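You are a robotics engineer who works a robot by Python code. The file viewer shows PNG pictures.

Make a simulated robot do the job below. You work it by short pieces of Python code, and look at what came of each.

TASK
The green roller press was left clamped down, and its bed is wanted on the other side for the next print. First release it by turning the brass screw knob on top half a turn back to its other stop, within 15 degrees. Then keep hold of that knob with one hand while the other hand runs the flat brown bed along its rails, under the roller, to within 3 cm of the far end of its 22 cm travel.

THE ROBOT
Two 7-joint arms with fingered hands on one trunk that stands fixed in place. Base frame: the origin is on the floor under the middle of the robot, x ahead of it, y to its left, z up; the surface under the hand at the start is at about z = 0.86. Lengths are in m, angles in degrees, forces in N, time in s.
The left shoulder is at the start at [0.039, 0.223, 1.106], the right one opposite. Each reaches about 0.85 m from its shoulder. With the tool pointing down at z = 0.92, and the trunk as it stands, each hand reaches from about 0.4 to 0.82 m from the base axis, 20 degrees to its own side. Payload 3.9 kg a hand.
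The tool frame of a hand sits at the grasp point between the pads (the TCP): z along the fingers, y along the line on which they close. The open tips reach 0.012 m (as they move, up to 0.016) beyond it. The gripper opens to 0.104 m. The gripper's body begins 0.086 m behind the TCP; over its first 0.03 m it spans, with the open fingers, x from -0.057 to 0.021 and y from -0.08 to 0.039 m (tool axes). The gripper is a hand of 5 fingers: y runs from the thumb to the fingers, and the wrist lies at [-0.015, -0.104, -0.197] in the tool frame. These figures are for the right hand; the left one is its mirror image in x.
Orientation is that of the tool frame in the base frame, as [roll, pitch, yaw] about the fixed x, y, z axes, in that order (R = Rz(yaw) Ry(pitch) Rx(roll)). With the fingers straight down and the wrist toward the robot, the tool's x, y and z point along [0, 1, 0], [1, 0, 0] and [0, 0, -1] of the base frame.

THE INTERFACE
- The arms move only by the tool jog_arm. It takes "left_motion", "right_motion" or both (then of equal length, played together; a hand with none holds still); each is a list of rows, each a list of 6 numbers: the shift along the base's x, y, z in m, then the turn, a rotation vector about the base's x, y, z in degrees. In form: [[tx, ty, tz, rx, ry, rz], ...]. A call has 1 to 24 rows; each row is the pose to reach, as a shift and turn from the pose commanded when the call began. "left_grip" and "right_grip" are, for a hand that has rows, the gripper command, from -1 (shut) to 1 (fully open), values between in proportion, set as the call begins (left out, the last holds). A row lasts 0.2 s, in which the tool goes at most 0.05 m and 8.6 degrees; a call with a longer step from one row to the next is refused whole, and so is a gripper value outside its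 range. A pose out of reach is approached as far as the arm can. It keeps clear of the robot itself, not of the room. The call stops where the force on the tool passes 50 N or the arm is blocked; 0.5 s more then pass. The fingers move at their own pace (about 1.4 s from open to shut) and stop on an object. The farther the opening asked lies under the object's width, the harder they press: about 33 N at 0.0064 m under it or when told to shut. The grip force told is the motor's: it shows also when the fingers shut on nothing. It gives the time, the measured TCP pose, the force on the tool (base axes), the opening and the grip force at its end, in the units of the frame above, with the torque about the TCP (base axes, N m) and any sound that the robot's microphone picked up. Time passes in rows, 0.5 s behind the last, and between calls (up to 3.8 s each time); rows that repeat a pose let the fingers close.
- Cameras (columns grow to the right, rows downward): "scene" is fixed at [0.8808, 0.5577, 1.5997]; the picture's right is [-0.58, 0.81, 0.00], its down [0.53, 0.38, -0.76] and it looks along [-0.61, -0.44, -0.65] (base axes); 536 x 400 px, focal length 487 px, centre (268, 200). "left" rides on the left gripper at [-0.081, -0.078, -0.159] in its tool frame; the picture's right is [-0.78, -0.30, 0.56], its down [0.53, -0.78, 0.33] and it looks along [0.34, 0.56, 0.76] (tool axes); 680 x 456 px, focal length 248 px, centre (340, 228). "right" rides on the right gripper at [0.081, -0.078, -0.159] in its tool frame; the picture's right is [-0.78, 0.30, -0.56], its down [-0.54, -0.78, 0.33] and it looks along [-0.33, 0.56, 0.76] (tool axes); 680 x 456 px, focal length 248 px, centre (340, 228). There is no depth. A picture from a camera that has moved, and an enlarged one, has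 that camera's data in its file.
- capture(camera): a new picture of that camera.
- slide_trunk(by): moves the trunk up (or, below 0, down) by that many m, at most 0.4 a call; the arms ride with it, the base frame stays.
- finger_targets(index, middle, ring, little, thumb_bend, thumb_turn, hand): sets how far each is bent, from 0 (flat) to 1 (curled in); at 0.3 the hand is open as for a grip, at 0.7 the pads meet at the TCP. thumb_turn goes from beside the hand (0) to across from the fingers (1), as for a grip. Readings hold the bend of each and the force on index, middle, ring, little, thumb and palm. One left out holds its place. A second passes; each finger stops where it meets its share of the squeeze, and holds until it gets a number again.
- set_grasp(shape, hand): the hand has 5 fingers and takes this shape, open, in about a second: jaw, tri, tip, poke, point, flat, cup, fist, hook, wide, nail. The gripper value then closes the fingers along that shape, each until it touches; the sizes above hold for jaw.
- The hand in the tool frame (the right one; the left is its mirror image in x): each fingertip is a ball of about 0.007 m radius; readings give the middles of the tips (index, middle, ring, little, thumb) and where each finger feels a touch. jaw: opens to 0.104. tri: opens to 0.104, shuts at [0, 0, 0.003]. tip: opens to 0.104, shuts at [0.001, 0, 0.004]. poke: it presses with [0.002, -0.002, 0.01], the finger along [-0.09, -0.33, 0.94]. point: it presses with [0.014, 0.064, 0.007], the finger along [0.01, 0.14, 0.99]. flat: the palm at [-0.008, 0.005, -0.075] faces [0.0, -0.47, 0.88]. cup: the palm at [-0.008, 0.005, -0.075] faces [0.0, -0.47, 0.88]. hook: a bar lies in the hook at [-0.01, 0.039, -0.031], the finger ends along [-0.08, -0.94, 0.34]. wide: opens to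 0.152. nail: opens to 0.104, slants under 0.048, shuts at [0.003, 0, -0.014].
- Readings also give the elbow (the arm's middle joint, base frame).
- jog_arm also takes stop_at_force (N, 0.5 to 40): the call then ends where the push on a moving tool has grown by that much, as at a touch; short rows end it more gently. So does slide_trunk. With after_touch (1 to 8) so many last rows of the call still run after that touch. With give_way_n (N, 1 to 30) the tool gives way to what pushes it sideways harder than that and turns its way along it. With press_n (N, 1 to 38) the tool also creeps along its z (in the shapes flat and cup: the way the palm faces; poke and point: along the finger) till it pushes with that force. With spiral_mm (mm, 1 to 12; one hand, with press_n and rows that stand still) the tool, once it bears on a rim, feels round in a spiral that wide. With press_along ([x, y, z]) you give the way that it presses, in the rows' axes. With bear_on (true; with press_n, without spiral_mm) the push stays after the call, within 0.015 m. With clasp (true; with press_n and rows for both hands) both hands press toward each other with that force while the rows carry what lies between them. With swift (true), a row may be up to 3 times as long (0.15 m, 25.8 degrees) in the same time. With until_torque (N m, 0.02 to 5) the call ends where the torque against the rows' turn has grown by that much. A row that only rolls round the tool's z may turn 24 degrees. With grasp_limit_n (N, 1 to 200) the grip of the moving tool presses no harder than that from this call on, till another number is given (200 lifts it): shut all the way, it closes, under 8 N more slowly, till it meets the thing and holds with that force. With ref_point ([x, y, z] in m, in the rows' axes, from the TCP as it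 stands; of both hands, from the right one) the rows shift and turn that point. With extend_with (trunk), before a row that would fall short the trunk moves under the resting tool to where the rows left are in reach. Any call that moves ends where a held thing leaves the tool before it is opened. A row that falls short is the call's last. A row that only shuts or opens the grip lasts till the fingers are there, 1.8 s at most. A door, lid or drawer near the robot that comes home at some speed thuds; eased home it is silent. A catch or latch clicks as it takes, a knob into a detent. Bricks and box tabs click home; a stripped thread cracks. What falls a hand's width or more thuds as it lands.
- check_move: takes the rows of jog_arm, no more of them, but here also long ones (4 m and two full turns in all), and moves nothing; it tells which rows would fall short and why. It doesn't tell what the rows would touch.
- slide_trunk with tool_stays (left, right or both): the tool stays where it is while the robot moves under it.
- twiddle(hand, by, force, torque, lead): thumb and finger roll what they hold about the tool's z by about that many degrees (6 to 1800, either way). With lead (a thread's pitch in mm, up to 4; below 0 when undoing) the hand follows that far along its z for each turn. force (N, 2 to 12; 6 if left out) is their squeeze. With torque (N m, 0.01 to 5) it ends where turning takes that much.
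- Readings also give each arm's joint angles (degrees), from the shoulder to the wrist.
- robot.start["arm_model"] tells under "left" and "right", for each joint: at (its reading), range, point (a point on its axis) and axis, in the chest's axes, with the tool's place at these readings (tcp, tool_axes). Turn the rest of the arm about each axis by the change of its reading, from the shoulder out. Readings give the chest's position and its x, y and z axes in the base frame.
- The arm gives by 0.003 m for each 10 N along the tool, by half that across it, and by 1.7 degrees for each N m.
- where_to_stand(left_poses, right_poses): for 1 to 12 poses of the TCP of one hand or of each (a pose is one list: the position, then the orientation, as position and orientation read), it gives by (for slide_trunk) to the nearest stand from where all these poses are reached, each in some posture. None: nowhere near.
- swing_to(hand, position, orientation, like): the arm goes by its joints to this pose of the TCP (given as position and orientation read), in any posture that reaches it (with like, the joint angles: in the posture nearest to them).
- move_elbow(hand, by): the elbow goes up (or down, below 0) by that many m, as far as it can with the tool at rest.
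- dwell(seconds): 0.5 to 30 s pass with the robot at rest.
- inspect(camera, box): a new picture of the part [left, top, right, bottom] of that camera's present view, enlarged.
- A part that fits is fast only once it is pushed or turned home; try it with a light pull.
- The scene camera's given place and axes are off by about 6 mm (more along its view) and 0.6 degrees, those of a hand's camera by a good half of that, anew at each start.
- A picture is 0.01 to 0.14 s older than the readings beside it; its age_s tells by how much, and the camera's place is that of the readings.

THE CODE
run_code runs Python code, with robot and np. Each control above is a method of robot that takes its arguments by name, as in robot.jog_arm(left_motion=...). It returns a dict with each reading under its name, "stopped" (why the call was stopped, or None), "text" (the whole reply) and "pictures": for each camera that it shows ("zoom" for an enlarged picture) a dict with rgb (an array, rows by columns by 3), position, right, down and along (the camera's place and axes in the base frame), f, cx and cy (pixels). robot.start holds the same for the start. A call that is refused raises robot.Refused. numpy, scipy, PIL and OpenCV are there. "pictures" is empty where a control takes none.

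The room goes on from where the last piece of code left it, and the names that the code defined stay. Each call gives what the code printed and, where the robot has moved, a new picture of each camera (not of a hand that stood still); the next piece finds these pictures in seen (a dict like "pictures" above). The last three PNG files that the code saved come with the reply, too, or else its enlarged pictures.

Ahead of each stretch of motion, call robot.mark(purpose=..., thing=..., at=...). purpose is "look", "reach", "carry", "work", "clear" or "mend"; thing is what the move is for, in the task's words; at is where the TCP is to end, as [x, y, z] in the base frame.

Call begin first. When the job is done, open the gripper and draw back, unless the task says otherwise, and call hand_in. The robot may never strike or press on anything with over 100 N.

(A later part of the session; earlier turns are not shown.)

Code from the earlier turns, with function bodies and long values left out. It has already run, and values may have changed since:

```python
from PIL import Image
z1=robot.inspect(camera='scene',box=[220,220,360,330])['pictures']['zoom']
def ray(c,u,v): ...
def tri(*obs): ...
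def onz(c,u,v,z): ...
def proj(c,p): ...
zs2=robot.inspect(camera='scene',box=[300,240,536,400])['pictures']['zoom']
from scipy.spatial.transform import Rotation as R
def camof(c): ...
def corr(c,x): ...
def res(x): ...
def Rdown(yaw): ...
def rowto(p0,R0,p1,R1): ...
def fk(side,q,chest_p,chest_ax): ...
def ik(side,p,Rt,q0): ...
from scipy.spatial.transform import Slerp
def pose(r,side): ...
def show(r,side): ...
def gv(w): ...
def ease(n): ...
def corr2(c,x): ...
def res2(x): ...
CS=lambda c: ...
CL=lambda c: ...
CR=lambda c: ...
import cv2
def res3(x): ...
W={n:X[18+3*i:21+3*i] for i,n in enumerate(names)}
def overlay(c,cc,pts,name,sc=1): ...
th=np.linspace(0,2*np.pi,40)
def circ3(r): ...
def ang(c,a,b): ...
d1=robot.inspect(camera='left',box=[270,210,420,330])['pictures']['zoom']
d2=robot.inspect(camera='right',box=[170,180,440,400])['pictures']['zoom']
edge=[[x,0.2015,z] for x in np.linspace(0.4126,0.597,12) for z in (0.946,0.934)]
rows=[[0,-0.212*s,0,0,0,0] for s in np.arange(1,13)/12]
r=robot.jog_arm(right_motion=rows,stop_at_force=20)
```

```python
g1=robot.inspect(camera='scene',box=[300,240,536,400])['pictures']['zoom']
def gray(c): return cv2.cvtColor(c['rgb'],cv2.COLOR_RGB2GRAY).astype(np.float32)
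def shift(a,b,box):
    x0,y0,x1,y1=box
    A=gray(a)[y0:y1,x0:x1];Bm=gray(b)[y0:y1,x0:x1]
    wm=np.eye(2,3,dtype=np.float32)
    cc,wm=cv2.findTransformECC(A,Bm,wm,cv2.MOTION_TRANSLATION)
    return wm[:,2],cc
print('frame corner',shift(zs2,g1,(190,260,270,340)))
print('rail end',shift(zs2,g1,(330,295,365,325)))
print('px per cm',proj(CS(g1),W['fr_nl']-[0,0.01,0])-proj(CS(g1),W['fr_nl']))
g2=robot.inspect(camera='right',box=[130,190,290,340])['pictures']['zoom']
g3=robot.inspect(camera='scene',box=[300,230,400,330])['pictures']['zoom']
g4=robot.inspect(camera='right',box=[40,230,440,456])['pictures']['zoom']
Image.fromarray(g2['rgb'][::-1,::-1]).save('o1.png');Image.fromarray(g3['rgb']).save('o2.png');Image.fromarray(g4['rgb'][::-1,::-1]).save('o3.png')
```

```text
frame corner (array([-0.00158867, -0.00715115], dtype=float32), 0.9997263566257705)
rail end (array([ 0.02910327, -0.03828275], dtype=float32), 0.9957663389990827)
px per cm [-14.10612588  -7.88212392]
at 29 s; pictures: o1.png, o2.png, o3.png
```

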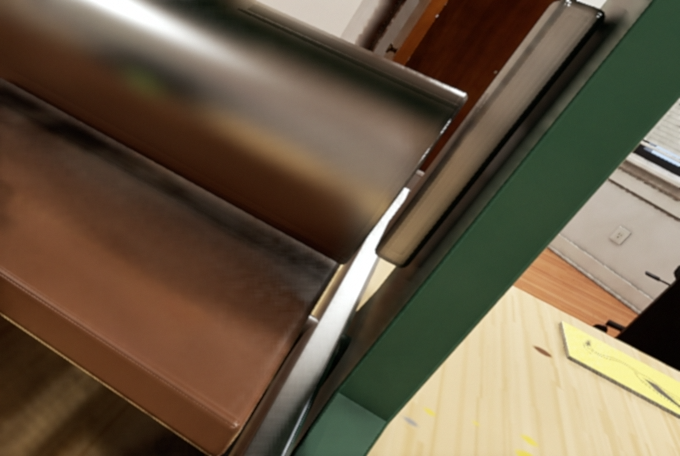

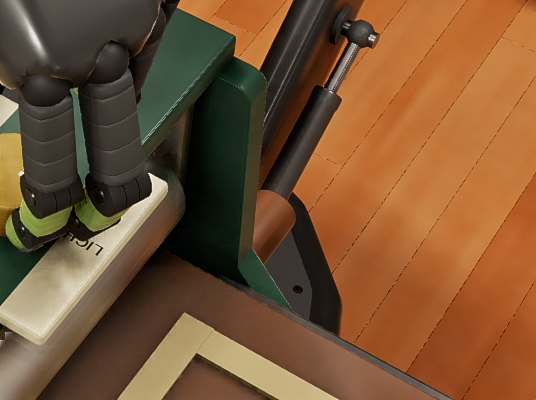

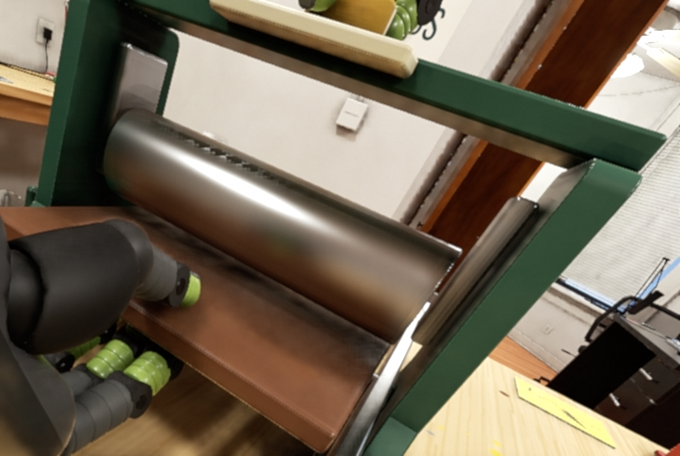

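```python
robot.mark(purpose='work',thing='brass screw knob',at=[0.505,0.299,1.073])
rows=[[0,0,0,0,0,a] for a in np.arange(1.5,15.1,1.5)]
r=robot.jog_arm(left_motion=rows,until_torque=0.2)
print(r['text'])
h1=robot.inspect(camera='left',box=[270,210,420,330])['pictures']['zoom']
h2=robot.inspect(camera='scene',box=[220,220,360,330])['pictures']['zoom']
Image.fromarray(h1['rgb']).save('o1.png')
Image.fromarray(np.hstack([z1['rgb'],h2['rgb']])).save('o2.png')
Image.fromarray(np.clip(np.abs(z1['rgb'].astype(int)-h2['rgb'])*3,0,255).astype(np.uint8)).save('o3.png')
```

```text
t: 31.0
left_position: [0.5056, 0.2994, 1.073]
left_orientation: [179.8, -0.1, 168.8]
left_wrist_force: [0.6, 2.3, 0.2]
left_moment: [0.02, -0.03, -0.23]
left_width: 0.0246
left_gripper_force: 24.6
left_shape: tri
left_bend: [0.6, 0.59, 1.0, 1.0, 0.58, 1.0]
left_finger forces: [14.7, 13.0, 0.0, 0.0, 22.7, 0.1]
left_fingertips: [[-0.0097, 0.0198, 0.0038], [0.0083, 0.0208, 0.0044], [0.0248, -0.0042, -0.0649], [0.0368, -0.0063, -0.0707], [0.0021, -0.0217, 0.0015]]
left_touch: [[-0.0078, 0.0161, 0.0026], [0.0076, 0.0172, 0.0049], -, -, [0.002, -0.016, 0.0017]]
left_joint angles: [-36.3, 146.6, 50.2, 93.6, 96.6, -101.2, 121.3]
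left_elbow: [0.2391, 0.3906, 1.3061]
right_position: [0.5134, 0.223, 0.9436]
right_orientation: [-90.1, -0.6, 0.2]
right_wrist_force: [-0.6, 2.1, 0.0]
right_moment: [0.0, -0.24, 0.01]
right_width: 0.0036
right_gripper_force: 25.1
right_shape: jaw
right_bend: [0.68, 0.68, 0.68, 0.7, 0.68, 1.0]
right_finger forces: [12.8, 6.1, 4.2, 3.2, 23.2, 0.1]
right_fingertips: [[0.0091, 0.0089, 0.0043], [-0.0099, 0.0105, 0.0044], [-0.0284, 0.0089, 0.0013], [-0.0415, 0.0092, -0.0117], [0.0005, -0.0094, 0.0036]]
right_touch: [[0.0091, 0.0055, 0.0038], [-0.0101, 0.0053, 0.0038], [-0.0271, 0.0052, 0.0007], [-0.0424, 0.0033, -0.0119], [0.0015, -0.0048, 0.003]]
right_joint angles: [91.5, 7.9, -94.1, 76.1, -64.2, 36.9, -37.7]
right_elbow: [0.3639, -0.2476, 1.0803]
left joints allow a turn about the tool's z of: [210.0, -10.0]
trunk travel left (down, up): [-0.225, 0.167]
chest position: [0.0028, 0.002, 1.1085]
chest axes: [[0.9947, -0.0006, -0.1029], [0.0004, 1.0, -0.0022], [0.1029, 0.0022, 0.9947]]
stopped in row 6 (left hand): the torque grew by the amount asked; the commanded pose is now the measured one
at 31 s; pictures: scene, right, left, o1.png, o2.png, o3.png
```

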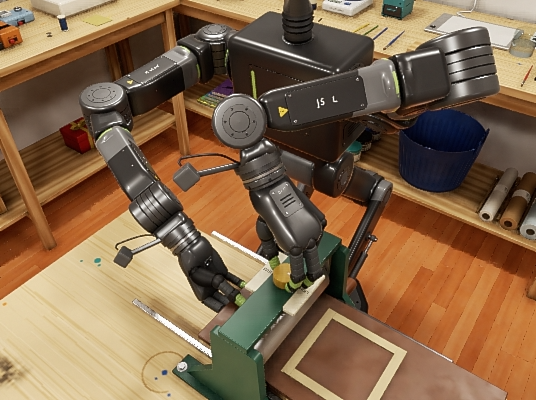

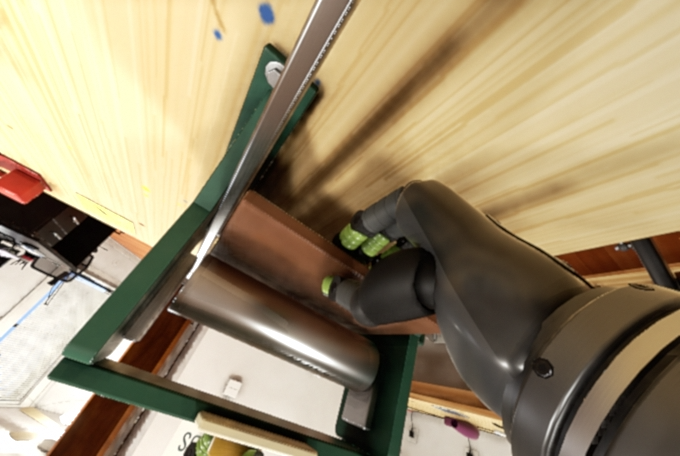

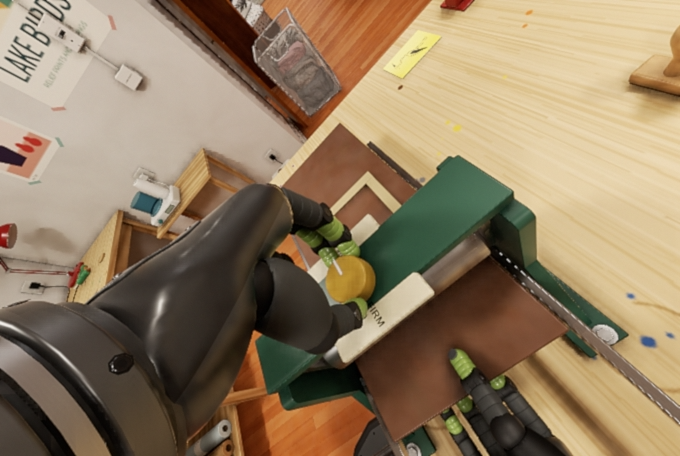

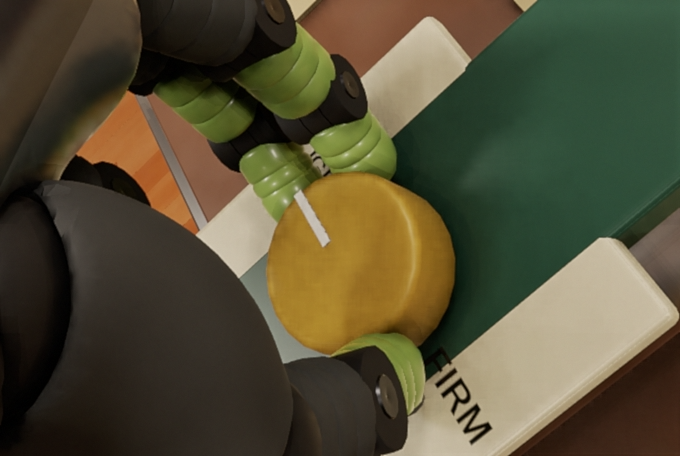

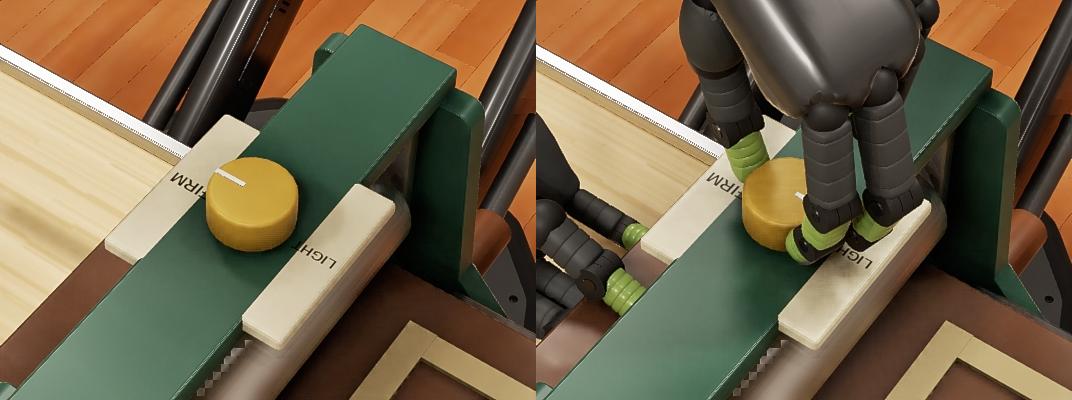

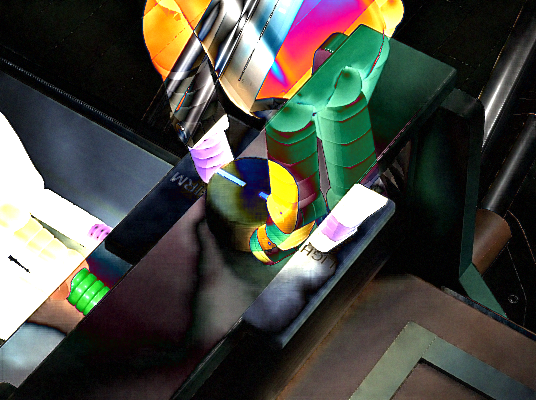

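```python
print('knob',ang(CL(h1),(326,245),(298,193)))
robot.mark(purpose='work',thing='flat brown bed',at=[0.5135,0.012,0.942])
ys=list(np.arange(1,11)*0.0025)+list(np.linspace(0.025,0.212,13)[1:])
rows=[[0,-y,0,0,0,0] for y in ys]
r=robot.jog_arm(right_motion=rows,stop_at_force=28,right_grip=-1,grasp_limit_n=33)
print(r['text'])
g5=robot.inspect(camera='scene',box=[300,240,536,400])['pictures']['zoom']
try: print('frame corner',shift(zs2,g5,(190,260,270,340)))
except Exception as e: print('no match',str(e)[:80])
```

```text
knob (array([0.5049, 0.3021, 1.0745]), array([0.5052, 0.3155, 1.0745]), np.float64(88.71747291728997))
t: 33.4
left_position: [0.5053, 0.299, 1.0717]
left_orientation: [-180.0, -0.2, 167.9]
left_wrist_force: [-0.1, 4.1, 0.1]
left_moment: [0.03, -0.03, -0.34]
left_width: 0.0236
left_gripper_force: 25.0
left_shape: tri
left_bend: [0.6, 0.59, 1.0, 1.0, 0.59, 1.0]
left_finger forces: [16.5, 12.8, 0.0, 0.1, 22.8, 0.1]
left_fingertips: [[-0.0101, 0.0199, 0.0043], [0.0083, 0.0208, 0.0044], [0.0248, -0.0042, -0.0649], [0.0368, -0.0063, -0.0707], [0.0017, -0.0213, 0.0031]]
left_touch: [[-0.0082, 0.0173, 0.0044], [0.0068, 0.0177, 0.0046], -, -, [0.0005, -0.0164, 0.0026]]
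left_joint angles: [-36.1, 146.4, 50.2, 94.1, 96.5, -101.0, 120.7]
left_elbow: [0.236, 0.3926, 1.3068]
right_position: [0.5127, 0.2169, 0.9438]
right_orientation: [-89.8, -1.5, -0.2]
right_wrist_force: [1.6, 5.9, 0.3]
right_moment: [0.0, -0.26, -0.02]
right_width: 0.0028
right_gripper_force: 32.8
right_shape: jaw
right_bend: [0.68, 0.68, 0.68, 0.7, 0.69, 1.0]
right_finger forces: [16.8, 8.4, 4.3, 2.9, 29.4, 0.0]
right_fingertips: [[0.0045, 0.01, 0.0044], [-0.0105, 0.0095, 0.0042], [-0.0271, 0.0095, 0.0002], [-0.0415, 0.0092, -0.0117], [0.0014, -0.0091, 0.003]]
right_touch: [[0.0041, 0.006, 0.004], [-0.0116, 0.0052, 0.0039], [-0.0275, 0.0051, -0.0006], [-0.042, 0.0047, -0.0121], [-0.0004, -0.004, 0.0031]]
right_joint angles: [91.5, 9.2, -94.2, 77.7, -65.1, 36.0, -37.4]
right_elbow: [0.3642, -0.2584, 1.0824]
right joints allow a turn about the tool's z of: [70.0, -20.0]
trunk travel left (down, up): [-0.225, 0.167]
chest position: [0.0017, 0.0025, 1.1089]
chest axes: [[0.9947, -0.0013, -0.1028], [0.001, 1.0, -0.0035], [0.1028, 0.0034, 0.9947]]
stopped in row 9 (right hand): the force on the tool changed by as much as was asked; the commanded pose now lies on the row's line, as far along as the tool got
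frame corner (array([-7.141186 , -4.0177484], dtype=float32), 0.9977075733042677)
at 33 s; pictures: scene, right, 066_zoom.png
```

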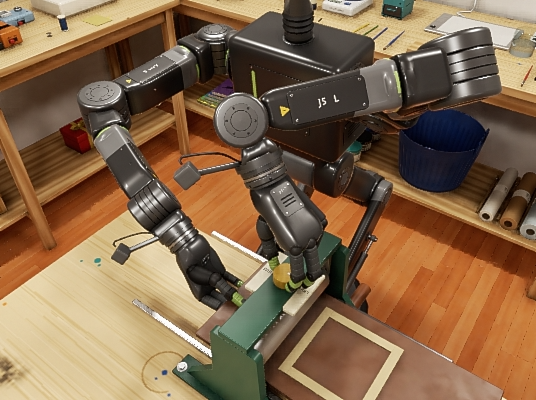

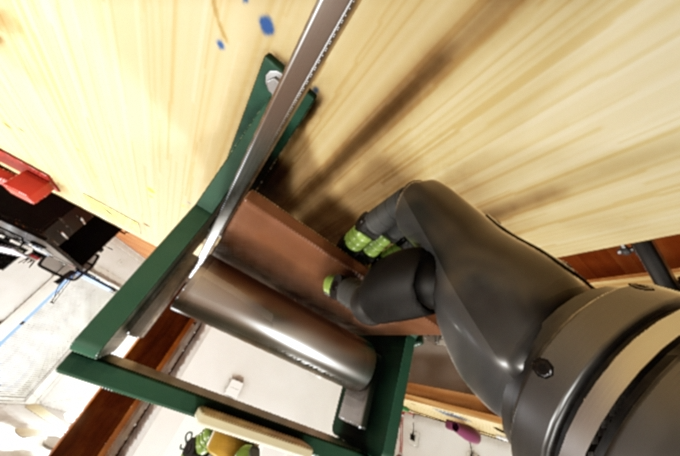

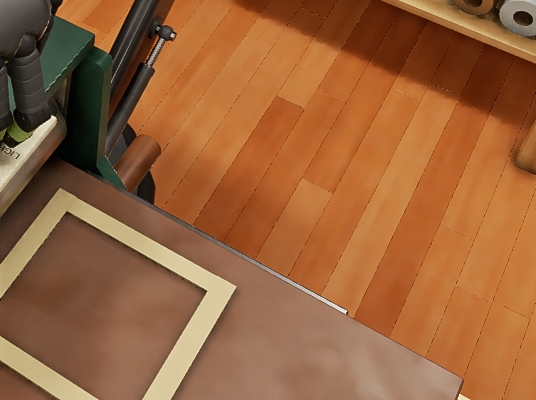

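```python
rows=[[0,-y,0,0,0,0] for y in np.linspace(0,0.075,21)[1:]]
r=robot.jog_arm(right_motion=rows,stop_at_force=38)
print(r['text'])
i1=robot.inspect(camera='left',box=[270,150,680,456])['pictures']['zoom']
i2=robot.inspect(camera='scene',box=[100,200,420,400])['pictures']['zoom']
```

```text
t: 36.5
left_position: [0.5048, 0.3001, 1.0732]
left_orientation: [179.8, -0.5, 167.5]
left_wrist_force: [-1.0, -1.2, 0.0]
left_moment: [-0.03, -0.01, -0.35]
left_width: 0.023
left_gripper_force: 25.0
left_shape: tri
left_bend: [0.6, 0.6, 1.0, 1.0, 0.59, 0.99]
left_finger forces: [15.7, 11.0, 0.0, 0.0, 25.3, 0.0]
left_fingertips: [[-0.0101, 0.0199, 0.0043], [0.0089, 0.02, 0.0041], [0.0248, -0.0042, -0.0649], [0.0368, -0.0063, -0.0707], [-0.0028, -0.0221, 0.0025]]
left_touch: [[-0.0079, 0.0164, 0.0042], [0.0071, 0.0174, 0.0045], -, -, [-0.0034, -0.0167, 0.0031]]
left_joint angles: [-36.1, 146.1, 49.9, 94.1, 96.2, -100.6, 119.8]
left_elbow: [0.2371, 0.3952, 1.307]
right_position: [0.5123, 0.1679, 0.9438]
right_orientation: [-90.0, -0.4, 0.0]
right_wrist_force: [0.8, 0.8, 0.0]
right_moment: [-0.03, 0.02, -0.04]
right_width: 0.0001
right_gripper_force: 23.8
right_shape: jaw
right_bend: [0.68, 0.71, 0.71, 0.71, 0.7, 1.0]
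right_finger forces: [0.1, 0.0, 0.1, 0.0, 0.1, 0.0]
right_fingertips: [[0.0068, 0.0074, 0.0041], [-0.0107, 0.0041, 0.0041], [-0.0277, 0.004, 0.0003], [-0.0425, 0.0054, -0.0127], [0.0001, -0.0041, 0.0026]]
right_joint angles: [90.7, 16.4, -92.8, 82.6, -63.9, 38.6, -39.9]
right_elbow: [0.3575, -0.298, 1.0782]
right joints allow a turn about the tool's z of: [100.0, -20.0]
trunk travel left (down, up): [-0.225, 0.167]
chest position: [0.0007, 0.0003, 1.1092]
chest axes: [[0.9948, -0.001, -0.1019], [0.0009, 1.0, -0.0007], [0.1019, 0.0006, 0.9948]]
stopped in row 14 (right hand): the held thing left the tool; the commanded pose is now the measured one
at 37 s; pictures: scene, right, 069_zoom.png, 070_zoom.png
```

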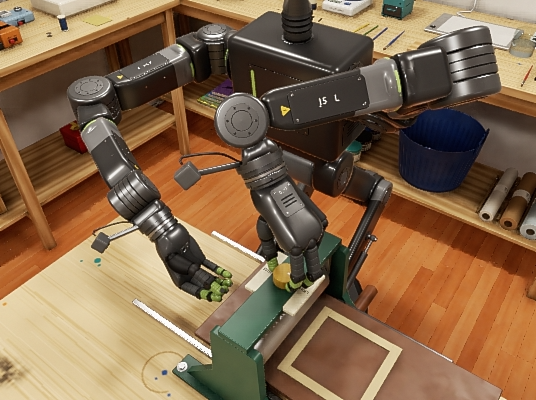

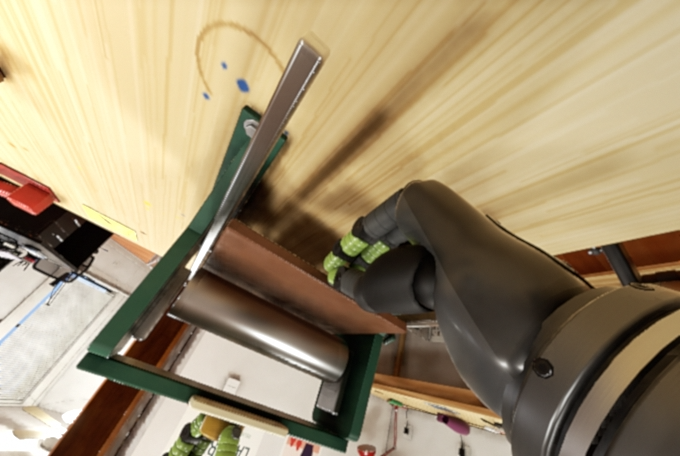

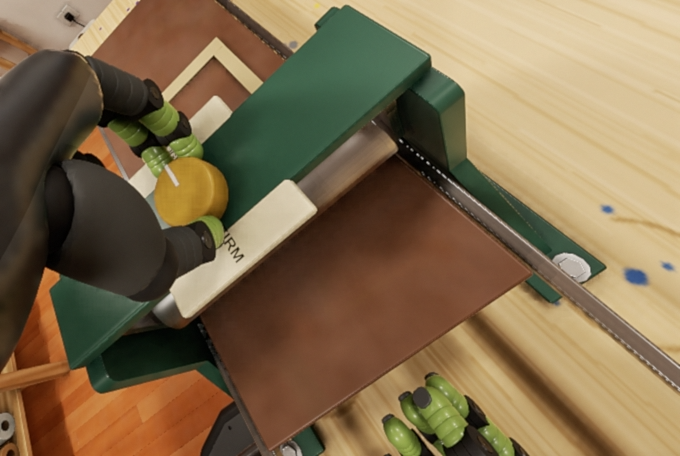

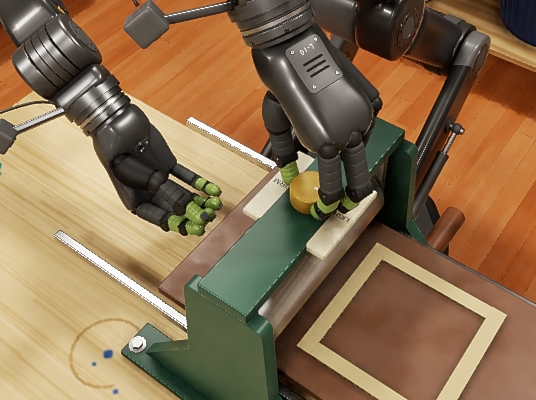

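```python
g6=robot.inspect(camera='scene',box=[300,240,536,400])['pictures']['zoom']
def shift2(a,b,box,init):
    x0,y0,x1,y1=box
    A=gray(a)[y0:y1,x0:x1]
    m=cv2.matchTemplate(gray(b),A,cv2.TM_CCOEFF_NORMED);_,mx,_,loc=cv2.minMaxLoc(m)
    return np.array(loc)-[x0,y0],mx
print(shift2(zs2,g6,(190,260,270,340),None))
cp=np.array(r['chest position']);ca=r['chest axes']
def Rflat(phi):
    f=np.radians(phi);a=np.array([np.cos(f),0,-np.sin(f)]);n=np.array([0,-1.,0])
    y=0.882*a-0.471*n;z=0.471*a+0.882*n;x=np.cross(y,z)
    return R.from_matrix(np.c_[x,y,z])
palmL=np.array([0.008,0.005,-0.075])
RF=Rflat(52)
plc,Rlc=pose(r,'left');prc,Rrc=pose(r,'right')
q=np.array(r['left_joint angles']);sl=Slerp([0,1],R.concatenate([Rlc,RF]))
def tcpF(y,z=0.988,x=0.482): return np.array([x,y,z])-RF.apply(palmL)
print('tcp',tcpF(0.64),RF.as_euler('xyz',degrees=True))
for s in np.linspace(0,1,6):
    p=plc+[0,0,0.05]+(tcpF(0.66,1.08)-plc-[0,0,0.05])*s
    q,e=ik('left',p,sl(s),q);pts=fk('left',q,cp,ca)[2];print(p.round(3),q.round(0),round(e,1),pts[3].round(3),pts[5].round(3))
for y in (0.65,0.6,0.55,0.5,0.45,0.40):
    q,e=ik('left',tcpF(y),RF,q);pts=fk('left',q,cp,ca)[2];print(y,q.round(0),round(e,1),pts[3].round(3),pts[5].round(3))
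rows=[rowto(plc,Rlc,p,Rr_) for p,Rr_ in [(plc+[0,0,0.05],Rlc),(tcpF(0.66,1.08),RF)]+[(tcpF(y),RF) for y in (0.65,0.6,0.5,0.39)]]
Kc=np.array([0.5048,0.3000,1.072])
for yaw,tx,ty in ((135,0,0),(135,6,0),(120,6,-6),(120,6,6),(135,10,0)):
    RK=Rdown(yaw)*R.from_euler('xy',[-tx,ty],degrees=True)
    qq=np.array(r['right_joint angles']);s2=Slerp([0,1],R.concatenate([Rrc,RK]))
    for s in np.linspace(0,1,6):
        qq,e=ik('right',prc+(Kc+[0,0,0.035]-prc)*s,s2(s),qq)
    pts=fk('right',qq,cp,ca)[2];print(yaw,tx,ty,qq.round(0),round(e,1),pts[3].round(3),pts[5].round(3))
    rr=[rowto(prc,Rrc,p,Rr_) for p,Rr_ in [(prc+[0,-0.03,0.05],Rrc),([0.5,0.2,1.13],RK),(Kc+[0,0,0.035],RK),(Kc,RK),(Kc,RK),(Kc,RK)]]
    print(robot.check_move(left_motion=rows,right_motion=rr)['text'].split('\n')[0])
```

```text
(array([-11,  -6]), 0.97700434923172)
tcp [0.5073395  0.57148695 0.96856108] [-118.10282356   38.         -180.        ]
[0.505 0.3   1.123] [ -33.  147.   52.   89.   97. -105.  114.] 0.0 [0.229 0.386 1.318] [0.469 0.2   1.32 ]
[0.505 0.358 1.111] [-31. 131.  53.  92.  95. -97. 109.] 0.0 [0.188 0.456 1.281] [0.447 0.305 1.32 ]
[0.506 0.417 1.098] [-30. 117.  53.  90.  95. -89.  99.] 0.0 [0.148 0.504 1.232] [0.427 0.412 1.307]
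[0.506 0.475 1.086] [-32. 107.  55.  81. 101. -83.  86.] 0.0 [0.12  0.529 1.189] [0.408 0.518 1.282]
[0.507 0.533 1.073] [-38. 103.  57.  66. 114. -79.  68.] 0.0 [0.113 0.536 1.165] [0.393 0.62  1.245]
[0.507 0.591 1.061] [-55. 108.  63.  38. 137. -83.  46.] 0.0 [0.149 0.527 1.156] [0.382 0.716 1.197]
0.65 [-66. 103.  61.  47. 144. -71.  41.] 0.0 [0.132 0.536 1.127] [0.382 0.706 1.105]
0.6 [-61.  98.  62.  65. 135. -64.  52.] 0.0 [0.101 0.543 1.122] [0.382 0.656 1.105]
0.55 [-59.  95.  62.  78. 128. -58.  63.] 0.0 [0.085 0.546 1.117] [0.382 0.606 1.105]
0.5 [-58.  93.  62.  89. 122. -53.  73.] 0.0 [0.079 0.547 1.114] [0.382 0.556 1.105]
0.45 [-58.  94.  62.  98. 115. -49.  83.] 0.0 [0.082 0.547 1.116] [0.382 0.506 1.105]
0.4 [-58.  96.  61. 105. 108. -45.  95.] 0.0 [0.092 0.545 1.121] [0.382 0.456 1.105]
135 0 0 [ 121.  -23.  -90.   44.  -82.   61. -154.] 18.4 [ 0.305 -0.079  1.233] [0.431 0.19  1.293]
right hand would fall short: row 3, 4, 5, 6 (row 3: the arm would meet the robot's body; short by 0.046 m and 0.0 degrees; no clear posture reaches the last pose from here; it does with the tool turned by [30.0, 0.0, 0.0] degrees about the base axes; with extend_with the robot looks for a place from which the rows are in reach)
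135 6 0 [ 121.  -23.  -90.   45.  -86.   59. -151.] 5.5 [ 0.306 -0.079  1.232] [0.425 0.194 1.289]
right hand would fall short: row 3, 4, 5, 6 (row 3: the arm would meet the robot's body; short by 0.021 m and 0.0 degrees; the last pose is in reach with the trunk moved by 0.1 m; with extend_with the robot looks for a place from which the rows are in reach)
120 6 -6 [ 123.  -23.  -90.   52. -100.   66. -130.] 22.0 [ 0.303 -0.079  1.238] [0.388 0.208 1.282]
right hand would fall short: row 3, 4, 5, 6 (row 3: the arm would meet the robot's body; short by 0.057 m and 0.0 degrees; no clear posture reaches the last pose from here; it does with the tool turned by [7.0, -13.0, 2.0] degrees about the base axes; with extend_with the robot looks for a place from which the rows are in reach)
120 6 6 [ 122.  -23.  -90.   48.  -92.   62. -130.] 5.9 [ 0.305 -0.079  1.234] [0.412 0.2   1.286]
right hand would fall short: row 3, 4, 5, 6 (row 3: the arm would meet the robot's body; short by 0.023 m and 0.0 degrees; the last pose is in reach with the trunk moved by 0.1 m; with extend_with the robot looks for a place from which the rows are in reach)
135 10 0 [ 122.  -22.  -92.   49.  -87.   56. -148.] 0.0 [ 0.307 -0.085  1.237] [0.419 0.192 1.283]
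right hand would fall short: row 3 (row 3: the arm would meet the robot's body; short by 0.005 m and 0.0 degrees; the last pose is in reach with the trunk moved by 0.1 m; with extend_with the robot looks for a place from which the rows are in reach)
at 37 s; pictures: scene, 072_zoom.png
```

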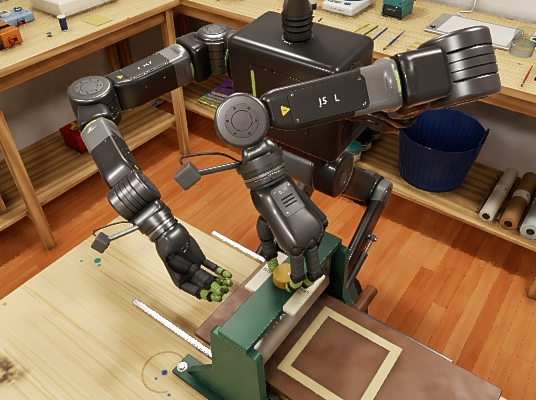

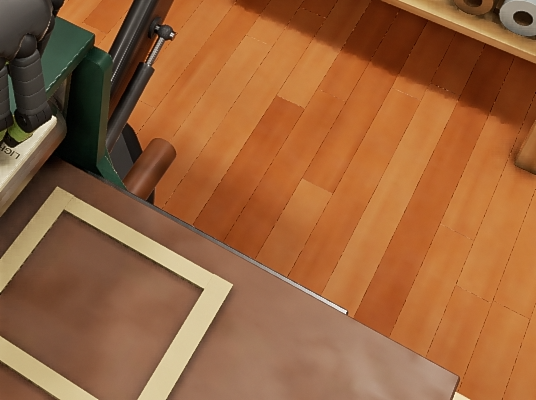

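```python
tipsR=np.array([[0.0095,0.02,0.004],[-0.0095,0.02,0.004],[0,-0.0215,0.003]])
kn=np.array([0.5048,0.3000,1.0685])
for yaw,tx,ty in ((125,8,15),(135,8,15),(135,10,12),(145,10,12),(145,12,8),(135,6,20),(125,4,25),(115,0,30)):
    RK=Rdown(yaw)*R.from_euler('xy',[-tx,ty],degrees=True)
    tc=kn-RK.apply([0,0,0.0035])
    qq=np.array(r['right_joint angles']);s2=Slerp([0,1],R.concatenate([Rrc,RK]))
    for s in np.linspace(0,1,6):
        qq,e=ik('right',prc+(tc-prc)*s,s2(s),qq)
    pts=fk('right',qq,cp,ca)[2];print(yaw,tx,ty,qq.round(0),round(e,1),pts[3].round(3),pts[5].round(3),(tc+RK.apply(tipsR))[:,2].round(4))
    rr=[rowto(prc,Rrc,p,Rr_) for p,Rr_ in [(prc+[0,-0.03,0.05],Rrc),([0.5,0.2,1.13],RK),(tc-RK.apply([0,0,0.035]),RK),(tc,RK),(tc+[0,0.015,0],RK),(tc+[0,0.03,0],RK)]]
    print('   ',robot.check_move(left_motion=rows,right_motion=rr)['text'].split('\n')[0][:130])
```

```text
125 8 15 [ 118.  -17.  -94.   56.  -88.   51. -129.] 0.0 [ 0.325 -0.109  1.219] [0.433 0.174 1.243] [1.0732 1.0683 1.0661]
    right hand would fall short: row 6 (row 6: the arm would meet the robot's body; short by 0.009 m and 0.0 degrees; no clear posture
135 8 15 [ 113.  -17.  -89.   51.  -84.   51. -146.] 0.0 [ 0.334 -0.111  1.198] [0.456 0.163 1.243] [1.0732 1.0683 1.0661]
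    right hand would fall short: row 6 (row 6: the arm would meet the robot's body; short by 0.007 m and 0.0 degrees; no clear posture
135 10 12 [ 115.  -16.  -91.   55.  -87.   49. -143.] 0.0 [ 0.332 -0.114  1.206] [0.444 0.166 1.241] [1.0734 1.0694 1.0653]
    right hand would fall short: row 6 (row 6: the arm would meet the robot's body; short by 0.003 m and 0.0 degrees; the last pose is
145 10 12 [ 111.  -17.  -85.   49.  -82.   52. -162.] 0.0 [ 0.337 -0.11   1.185] [0.468 0.157 1.241] [1.0734 1.0694 1.0653]
    right hand would fall short: row 6 (row 6: joint 2 at its end (1 is at the shoulder); short by 0.006 m and 0.0 degrees; no clear p
145 12 8 [ 112.  -16.  -87.   53.  -85.   49. -158.] 0.0 [ 0.337 -0.116  1.194] [0.454 0.16  1.239] [1.0735 1.0708 1.0646]
    every row is in reach
135 6 20 [ 111.  -17.  -85.   48.  -81.   53. -150.] 0.0 [ 0.336 -0.109  1.187] [0.472 0.156 1.241] [1.0732 1.0667 1.0669]
    right hand would fall short: row 6 (row 6: joint 2 at its end (1 is at the shoulder); short by 0.007 m and 0.0 degrees; no clear p
125 4 25 [ 112.  -16.  -89.   53.  -83.   51. -134.] 0.0 [ 0.338 -0.119  1.195] [0.463 0.154 1.237] [1.0733 1.0653 1.0676]
    every row is in reach
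115 0 30 [ 114.  -15.  -91.   55.  -84.   50. -121.] 0.0 [ 0.337 -0.123  1.2  ] [0.458 0.153 1.235] [1.0728 1.0633 1.0689]
    every row is in reach
at 37 s; pictures: scene
```

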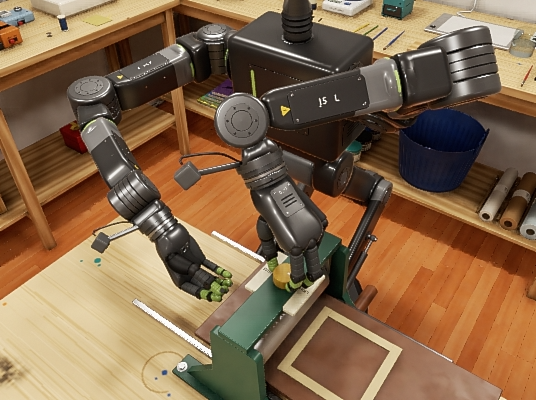

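```python
RK=Rdown(125)*R.from_euler('xy',[-6.5,18],degrees=True)
kn=np.array([0.5050,0.3002,1.067]);tcK=kn-RK.apply([0,0,0.0035])
hovR=tcK-RK.apply([0,0,0.034])
hovL=tcpF(0.66,1.075)
def bez(B,s): return (1-s)**3*B[0]+3*s*(1-s)**2*B[1]+3*s*s*(1-s)*B[2]+s**3*B[3]
slL=Slerp([0,1],R.concatenate([Rlc,RF]));slR=Slerp([0,1],R.concatenate([Rrc,RK]))
PL=[(plc,Rlc),(plc+[0,0,0.012],Rlc),(plc+[0,0,0.028],Rlc)]
BL=[plc+[0,0,0.028],plc+[0,0.02,0.085],np.array([0.507,0.48,1.13]),hovL]
for s in ease(17): PL.append((bez(BL,s),slL(min(s,1))))
PL+= [PL[-1]]*(24-len(PL))
BR=[prc,np.array([0.51,0.12,1.06]),np.array([0.50,0.20,1.19]),hovR]
PR=[(prc,Rrc)]*3
for s in ease(21): PR.append((bez(BR,s),slR(min(s,1))))
def spheres(p,Rm,side):
    m=1 if side=='right' else -1
    loc=[([0,0.03,0],.02),([0,-0.035,0],.015),([-0.035,0.035,-0.02],.025),([-0.015,0.02,-0.06],.045),([-0.015,-0.03,-0.10],.05),([-0.015,-0.07,-0.15],.045),([-0.015,-0.104,-0.197],.05),([0.081,-0.078,-0.159],.025)]
    return [(p+Rm.apply(np.array(c)*[m,1,1]),rr) for c,rr in loc]
for (a,Ra),(b,Rb) in zip(PL,PR):
    dmin=min(np.linalg.norm(c1-c2)-r1-r2 for c1,r1 in spheres(a,Ra,'left') for c2,r2 in spheres(b,Rb,'right'))
    tp=b+Rb.apply([[0.006,0.037,0.004],[-0.028,0.037,0],[-0.043,0.04,-0.012],[0,-0.037,0.003]])
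    print(a.round(3),b.round(3),round(dmin,3),'tips ymax',tp[:,1].max().round(3),'zmin',tp[:,2].min().round(3))
rowsL=[rowto(plc,Rlc,p,Rm) for p,Rm in PL];rowsR=[rowto(prc,Rrc,p,Rm) for p,Rm in PR]
for rw in (rowsL,rowsR):
    a=np.array(rw);print(np.linalg.norm(np.diff(a[:,:3],axis=0),axis=1).max(),np.linalg.norm(np.diff(a[:,3:],axis=0),axis=1).max())
print(robot.check_move(left_motion=rowsL,right_motion=rowsR)['text'])
```

```text
[0.505 0.3   1.073] [0.512 0.168 0.944] 0.107 tips ymax 0.172 zmin 0.904
[0.505 0.3   1.085] [0.512 0.168 0.944] 0.115 tips ymax 0.172 zmin 0.904
[0.505 0.3   1.101] [0.512 0.168 0.944] 0.127 tips ymax 0.172 zmin 0.904
[0.505 0.303 1.107] [0.512 0.164 0.953] 0.129 tips ymax 0.168 zmin 0.911
[0.505 0.307 1.113] [0.512 0.161 0.965] 0.131 tips ymax 0.165 zmin 0.921
[0.505 0.314 1.119] [0.511 0.157 0.979] 0.135 tips ymax 0.162 zmin 0.933
[0.505 0.325 1.125] [0.511 0.155 0.994] 0.14 tips ymax 0.16 zmin 0.946
[0.505 0.339 1.129] [0.51  0.154 1.01 ] 0.147 tips ymax 0.159 zmin 0.961
[0.505 0.356 1.131] [0.51  0.154 1.027] 0.157 tips ymax 0.159 zmin 0.977
[0.506 0.376 1.131] [0.509 0.156 1.045] 0.169 tips ymax 0.161 zmin 0.994
[0.506 0.399 1.129] [0.508 0.16  1.062] 0.185 tips ymax 0.164 zmin 1.012
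[0.506 0.424 1.125] [0.507 0.165 1.078] 0.203 tips ymax 0.171 zmin 1.03
[0.506 0.45  1.119] [0.507 0.173 1.093] 0.222 tips ymax 0.18 zmin 1.047
[0.507 0.476 1.111] [0.506 0.182 1.106] 0.239 tips ymax 0.19 zmin 1.063
[0.507 0.501 1.102] [0.505 0.192 1.116] 0.252 tips ymax 0.202 zmin 1.078
[0.507 0.525 1.092] [0.505 0.203 1.124] 0.264 tips ymax 0.215 zmin 1.09
[0.507 0.546 1.082] [0.505 0.215 1.129] 0.273 tips ymax 0.229 zmin 1.1
[0.507 0.565 1.072] [0.505 0.227 1.131] 0.28 tips ymax 0.244 zmin 1.107
[0.507 0.58  1.063] [0.505 0.24  1.13 ] 0.284 tips ymax 0.258 zmin 1.11
[0.507 0.591 1.056] [0.506 0.251 1.127] 0.284 tips ymax 0.272 zmin 1.111
[0.507 0.591 1.056] [0.506 0.262 1.122] 0.271 tips ymax 0.285 zmin 1.109
[0.507 0.591 1.056] [0.507 0.272 1.116] 0.259 tips ymax 0.296 zmin 1.106
[0.507 0.591 1.056] [0.508 0.281 1.109] 0.249 tips ymax 0.306 zmin 1.102
[0.507 0.591 1.056] [0.508 0.288 1.102] 0.24 tips ymax 0.314 zmin 1.096
0.02716196327363326 5.100491113942337
0.01753538474784965 7.831794252070117
every row is in reach
left fingertips at the last pose, as now bent (base frame): [[0.526, 0.598, 1.044], [0.512, 0.598, 1.033], [0.466, 0.647, 1.066], [0.454, 0.65, 1.062], [0.499, 0.579, 1.071]]
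right fingertips at the last pose, as now bent (base frame): [[0.509, 0.3, 1.1], [0.516, 0.284, 1.096], [0.526, 0.271, 1.094], [0.537, 0.256, 1.102], [0.508, 0.29, 1.1]]
at 37 s; pictures: scene
```

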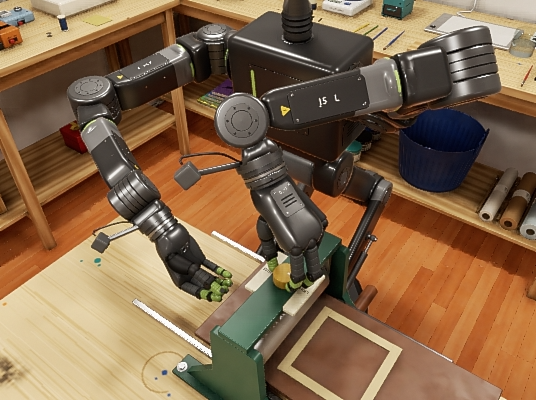

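```python
robot.mark(purpose='mend',thing='brass screw knob',at=[float(v) for v in tcK.round(3)])
r=robot.jog_arm(left_motion=[[0]*6],right_motion=[[0]*6],left_grip=gv(0.058),right_grip=gv(0.06))
print(r['text'])
j1=robot.inspect(camera='left',box=[270,210,420,330])['pictures']['zoom']
```

```text
t: 38.4
left_position: [0.5052, 0.3003, 1.0729]
left_orientation: [179.8, -0.4, 168.1]
left_wrist_force: [-0.2, 0.4, -0.1]
left_mean force: [-0.13, -0.4, 0.4]
left_moment: [0.0, 0.0, -0.02]
left_width: 0.0595
left_gripper_force: 0.0
left_shape: tri
left_bend: [0.48, 0.47, 0.96, 0.97, 0.46, 1.0]
left_finger forces: [0.0, 0.0, 0.0, 0.1, 0.1, 0.1]
left_fingertips: [[-0.0097, 0.0361, 0.0045], [0.0081, 0.0362, 0.0043], [0.0247, -0.0074, -0.0567], [0.0369, -0.007, -0.0629], [0.0002, -0.0382, 0.0029]]
left_joint angles: [-36.2, 146.4, 49.9, 93.7, 96.4, -100.8, 120.3]
left_elbow: [0.2349, 0.3934, 1.3054]
right_position: [0.512, 0.1679, 0.9434]
right_orientation: [-90.1, -0.5, 0.1]
right_wrist_force: [0.2, 0.1, 0.3]
right_mean force: [0.14, 0.09, -0.15]
right_moment: [-0.01, 0.01, 0.02]
right_width: 0.0597
right_gripper_force: 0.2
right_shape: jaw
right_bend: [0.47, 0.47, 0.47, 0.47, 0.47, 1.0]
right_finger forces: [0.0, 0.1, 0.0, 0.0, 0.0, 0.0]
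right_fingertips: [[0.0063, 0.0366, 0.0041], [-0.0108, 0.0368, 0.0035], [-0.0284, 0.0365, -0.0003], [-0.0415, 0.0398, -0.0122], [-0.0004, -0.0382, 0.0031]]
right_joint angles: [90.8, 16.7, -92.9, 83.0, -64.0, 38.5, -39.6]
right_elbow: [0.3568, -0.2972, 1.0765]
left joints allow a turn about the tool's z of: [210.0, -10.0]
right joints allow a turn about the tool's z of: [100.0, -20.0]
trunk travel left (down, up): [-0.225, 0.167]
chest position: [0.0014, 0.0007, 1.1091]
chest axes: [[0.9947, -0.0001, -0.1023], [0.0, 1.0, -0.001], [0.1023, 0.001, 0.9947]]
at 38 s; pictures: scene, right, left, 091_zoom.png
```

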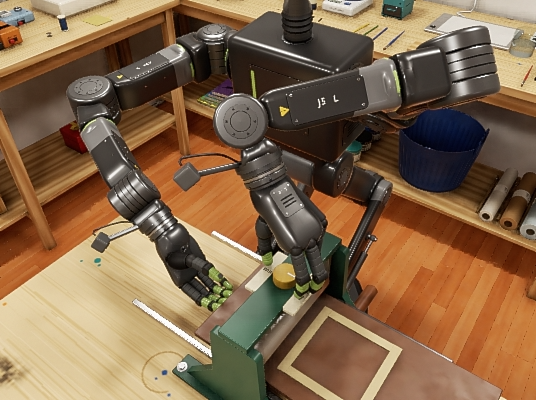

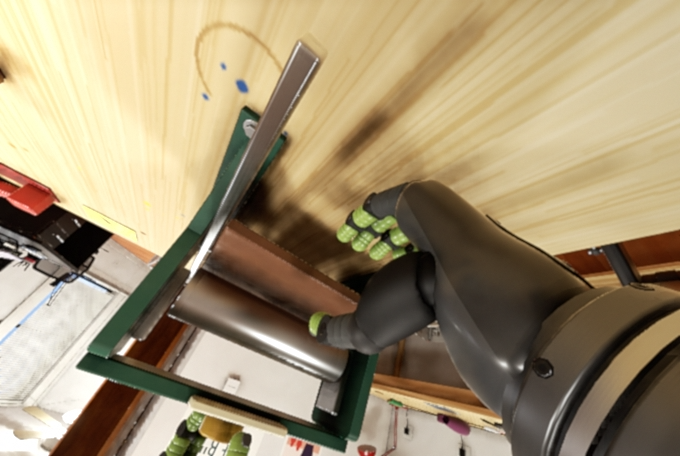

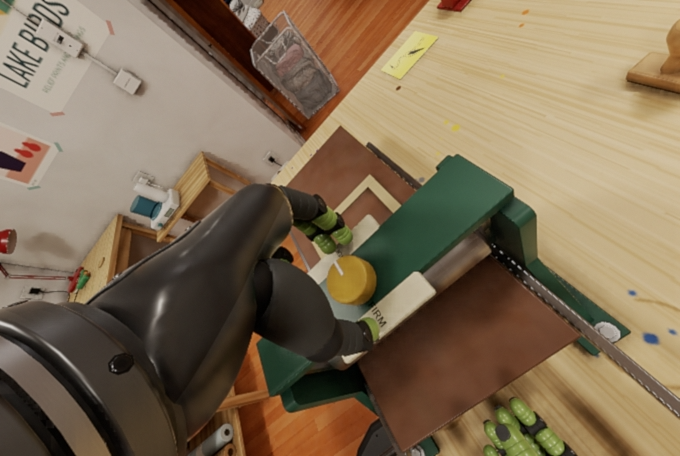

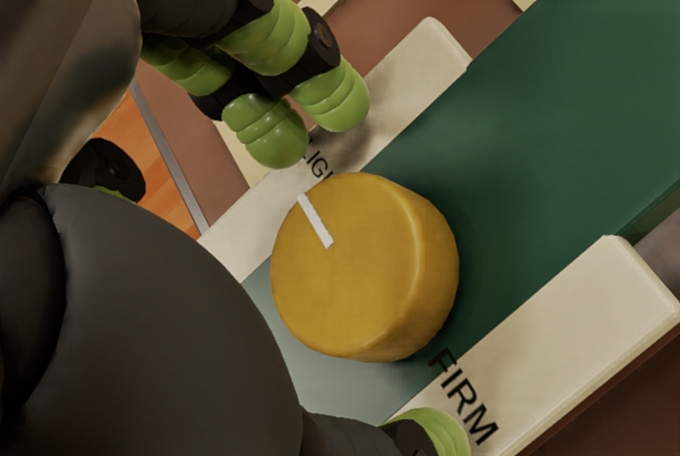

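```python
plc,Rlc=pose(r,'left');prc,Rrc=pose(r,'right')
rowsL=[rowto(plc,Rlc,p,Rm) for p,Rm in PL[1:]];rowsR=[rowto(prc,Rrc,p,Rm) for p,Rm in PR[1:]]
r=robot.jog_arm(left_motion=rowsL,right_motion=rowsR)
print(r['stopped'])
if r['stopped'] is None:
    r=robot.set_grasp(shape='tri',hand='right')
    r=robot.set_grasp(shape='flat',hand='left')
print(r['text'])
k1=robot.inspect(camera='right',box=[230,210,380,330])['pictures']['zoom']
```

```text
None
t: 46.0
left_position: [0.5061, 0.5921, 1.0524]
left_orientation: [-118.2, 38.0, 180.0]
left_wrist_force: [-0.1, -0.7, 0.1]
left_moment: [0.0, 0.01, 0.0]
left_width: 0.0958
left_gripper_force: 0.1
left_shape: flat
left_bend: [0.02, 0.05, 0.08, 0.18, 0.73, 0.21]
left_finger forces: [0.0, 0.1, 0.0, 0.0, 0.0, 0.0]
left_fingertips: [[-0.0121, 0.0947, -0.0233], [0.0097, 0.0988, -0.0124], [0.0318, 0.089, -0.0155], [0.0564, 0.0649, -0.0261], [-0.0472, 0.0515, -0.0453]]
left_joint angles: [-50.6, 107.1, 56.2, 42.2, 139.0, -80.7, 46.8]
left_elbow: [0.1387, 0.5312, 1.1561]
right_position: [0.5086, 0.2893, 1.1038]
right_orientation: [173.6, -18.1, 125.1]
right_wrist_force: [0.7, 0.7, -0.5]
right_moment: [0.0, 0.0, 0.02]
right_width: 0.1034
right_gripper_force: 0.0
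right_shape: tri
right_bend: [0.3, 0.3, 0.95, 0.96, 0.3, 0.97]
right_finger forces: [0.0, 0.1, 0.0, 0.1, 0.0, 0.1]
right_fingertips: [[0.009, 0.0577, 0.0031], [-0.0084, 0.0585, 0.0039], [-0.0248, -0.008, -0.0542], [-0.0358, -0.008, -0.0618], [-0.0002, -0.0603, 0.0022]]
right_joint angles: [116.6, -14.7, -86.6, 54.3, -88.0, 55.7, -133.1]
right_elbow: [0.33, -0.1219, 1.218]
trunk travel left (down, up): [-0.225, 0.167]
chest position: [0.001, 0.004, 1.1085]
chest axes: [[0.9948, -0.0004, -0.102], [0.0, 1.0, -0.0037], [0.102, 0.0037, 0.9948]]
at 46 s; pictures: scene, right, left, 096_zoom.png
```

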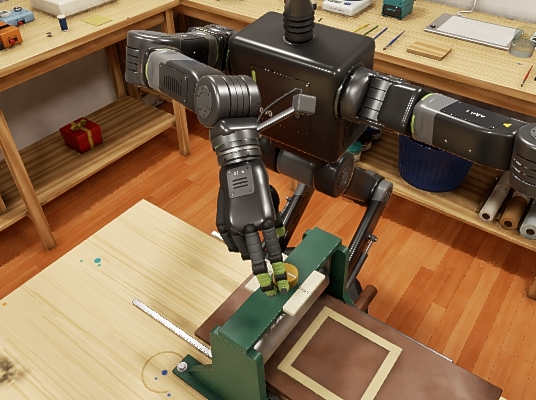

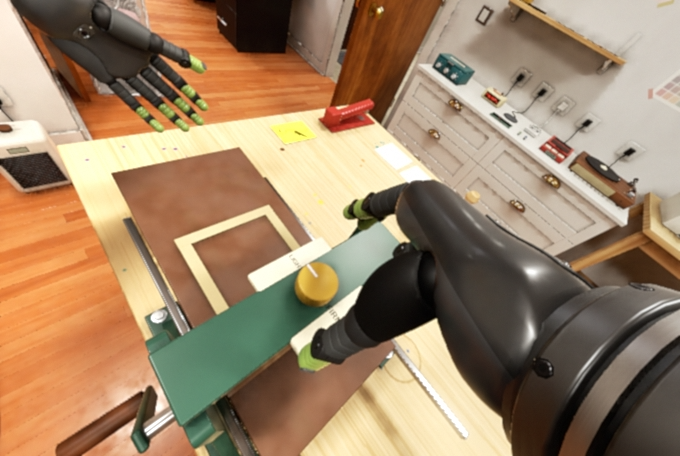

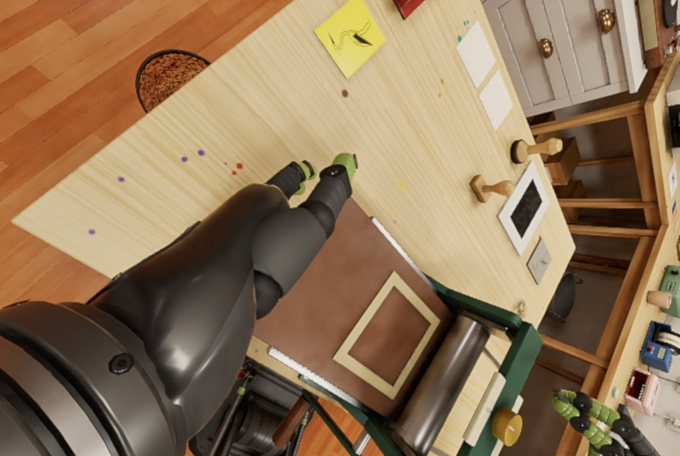

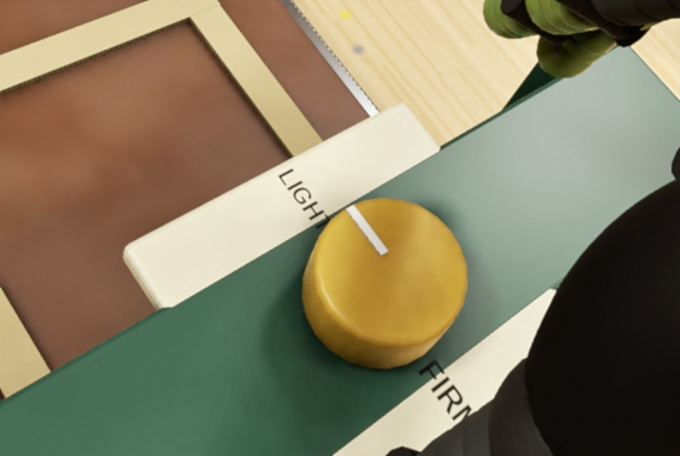

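```python
print('knob from right cam',onz(CR(k1),392,270,1.073),onz(k1,392,270,1.073), ang(CR(k1),(385,253),(351,208)))
p,Rm=pose(r,'left');tl=p+Rm.apply(r['left_fingertips']);print('left tips',tl.round(3),'palm',(p+Rm.apply(palmL)).round(3))
pr1,Rr1=pose(r,'right');tr=pr1+Rr1.apply(r['right_fingertips'])
k2=robot.inspect(camera='right',box=[0,0,300,210])['pictures']['zoom']
k3=robot.inspect(camera='right',box=[280,170,430,390])['pictures']['zoom']
overlay(k2,CR(k2),list(tl)+[p+Rm.apply(palmL),W['bed_nl']-[0,.008,0],[0.597,0.61,0.946]],'o1.png')
overlay(k3,CR(k3),list(tr)+[[0.505+.018*np.cos(t),0.3005+.018*np.sin(t),1.073] for t in th],'o2.png')
Rn=seen['right']
print('crank handle root, tip',[ (lambda o,d,x:(o+d*(x-o[0])/d[0]).round(3))(*ray(CR(Rn),u,v),x) for u,v,x in ((151,390,0.338),(62,452,0.255))])
```

```text
knob from right cam [0.5029 0.3008 1.073 ] [0.5054 0.299  1.073 ] (array([0.5033, 0.3046, 1.0745]), array([0.5032, 0.3177, 1.0745]), np.float64(90.43736386752069))
left tips [[0.56  0.657 1.003]
 [0.548 0.65  0.982]
 [0.525 0.648 0.977]
 [0.489 0.646 0.982]
 [0.558 0.656 1.063]] palm [0.481 0.661 1.072]
crank handle root, tip [array([0.338, 0.355, 0.81 ]), array([0.255, 0.348, 0.824])]
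at 46 s; pictures: o1.png, o2.png
```

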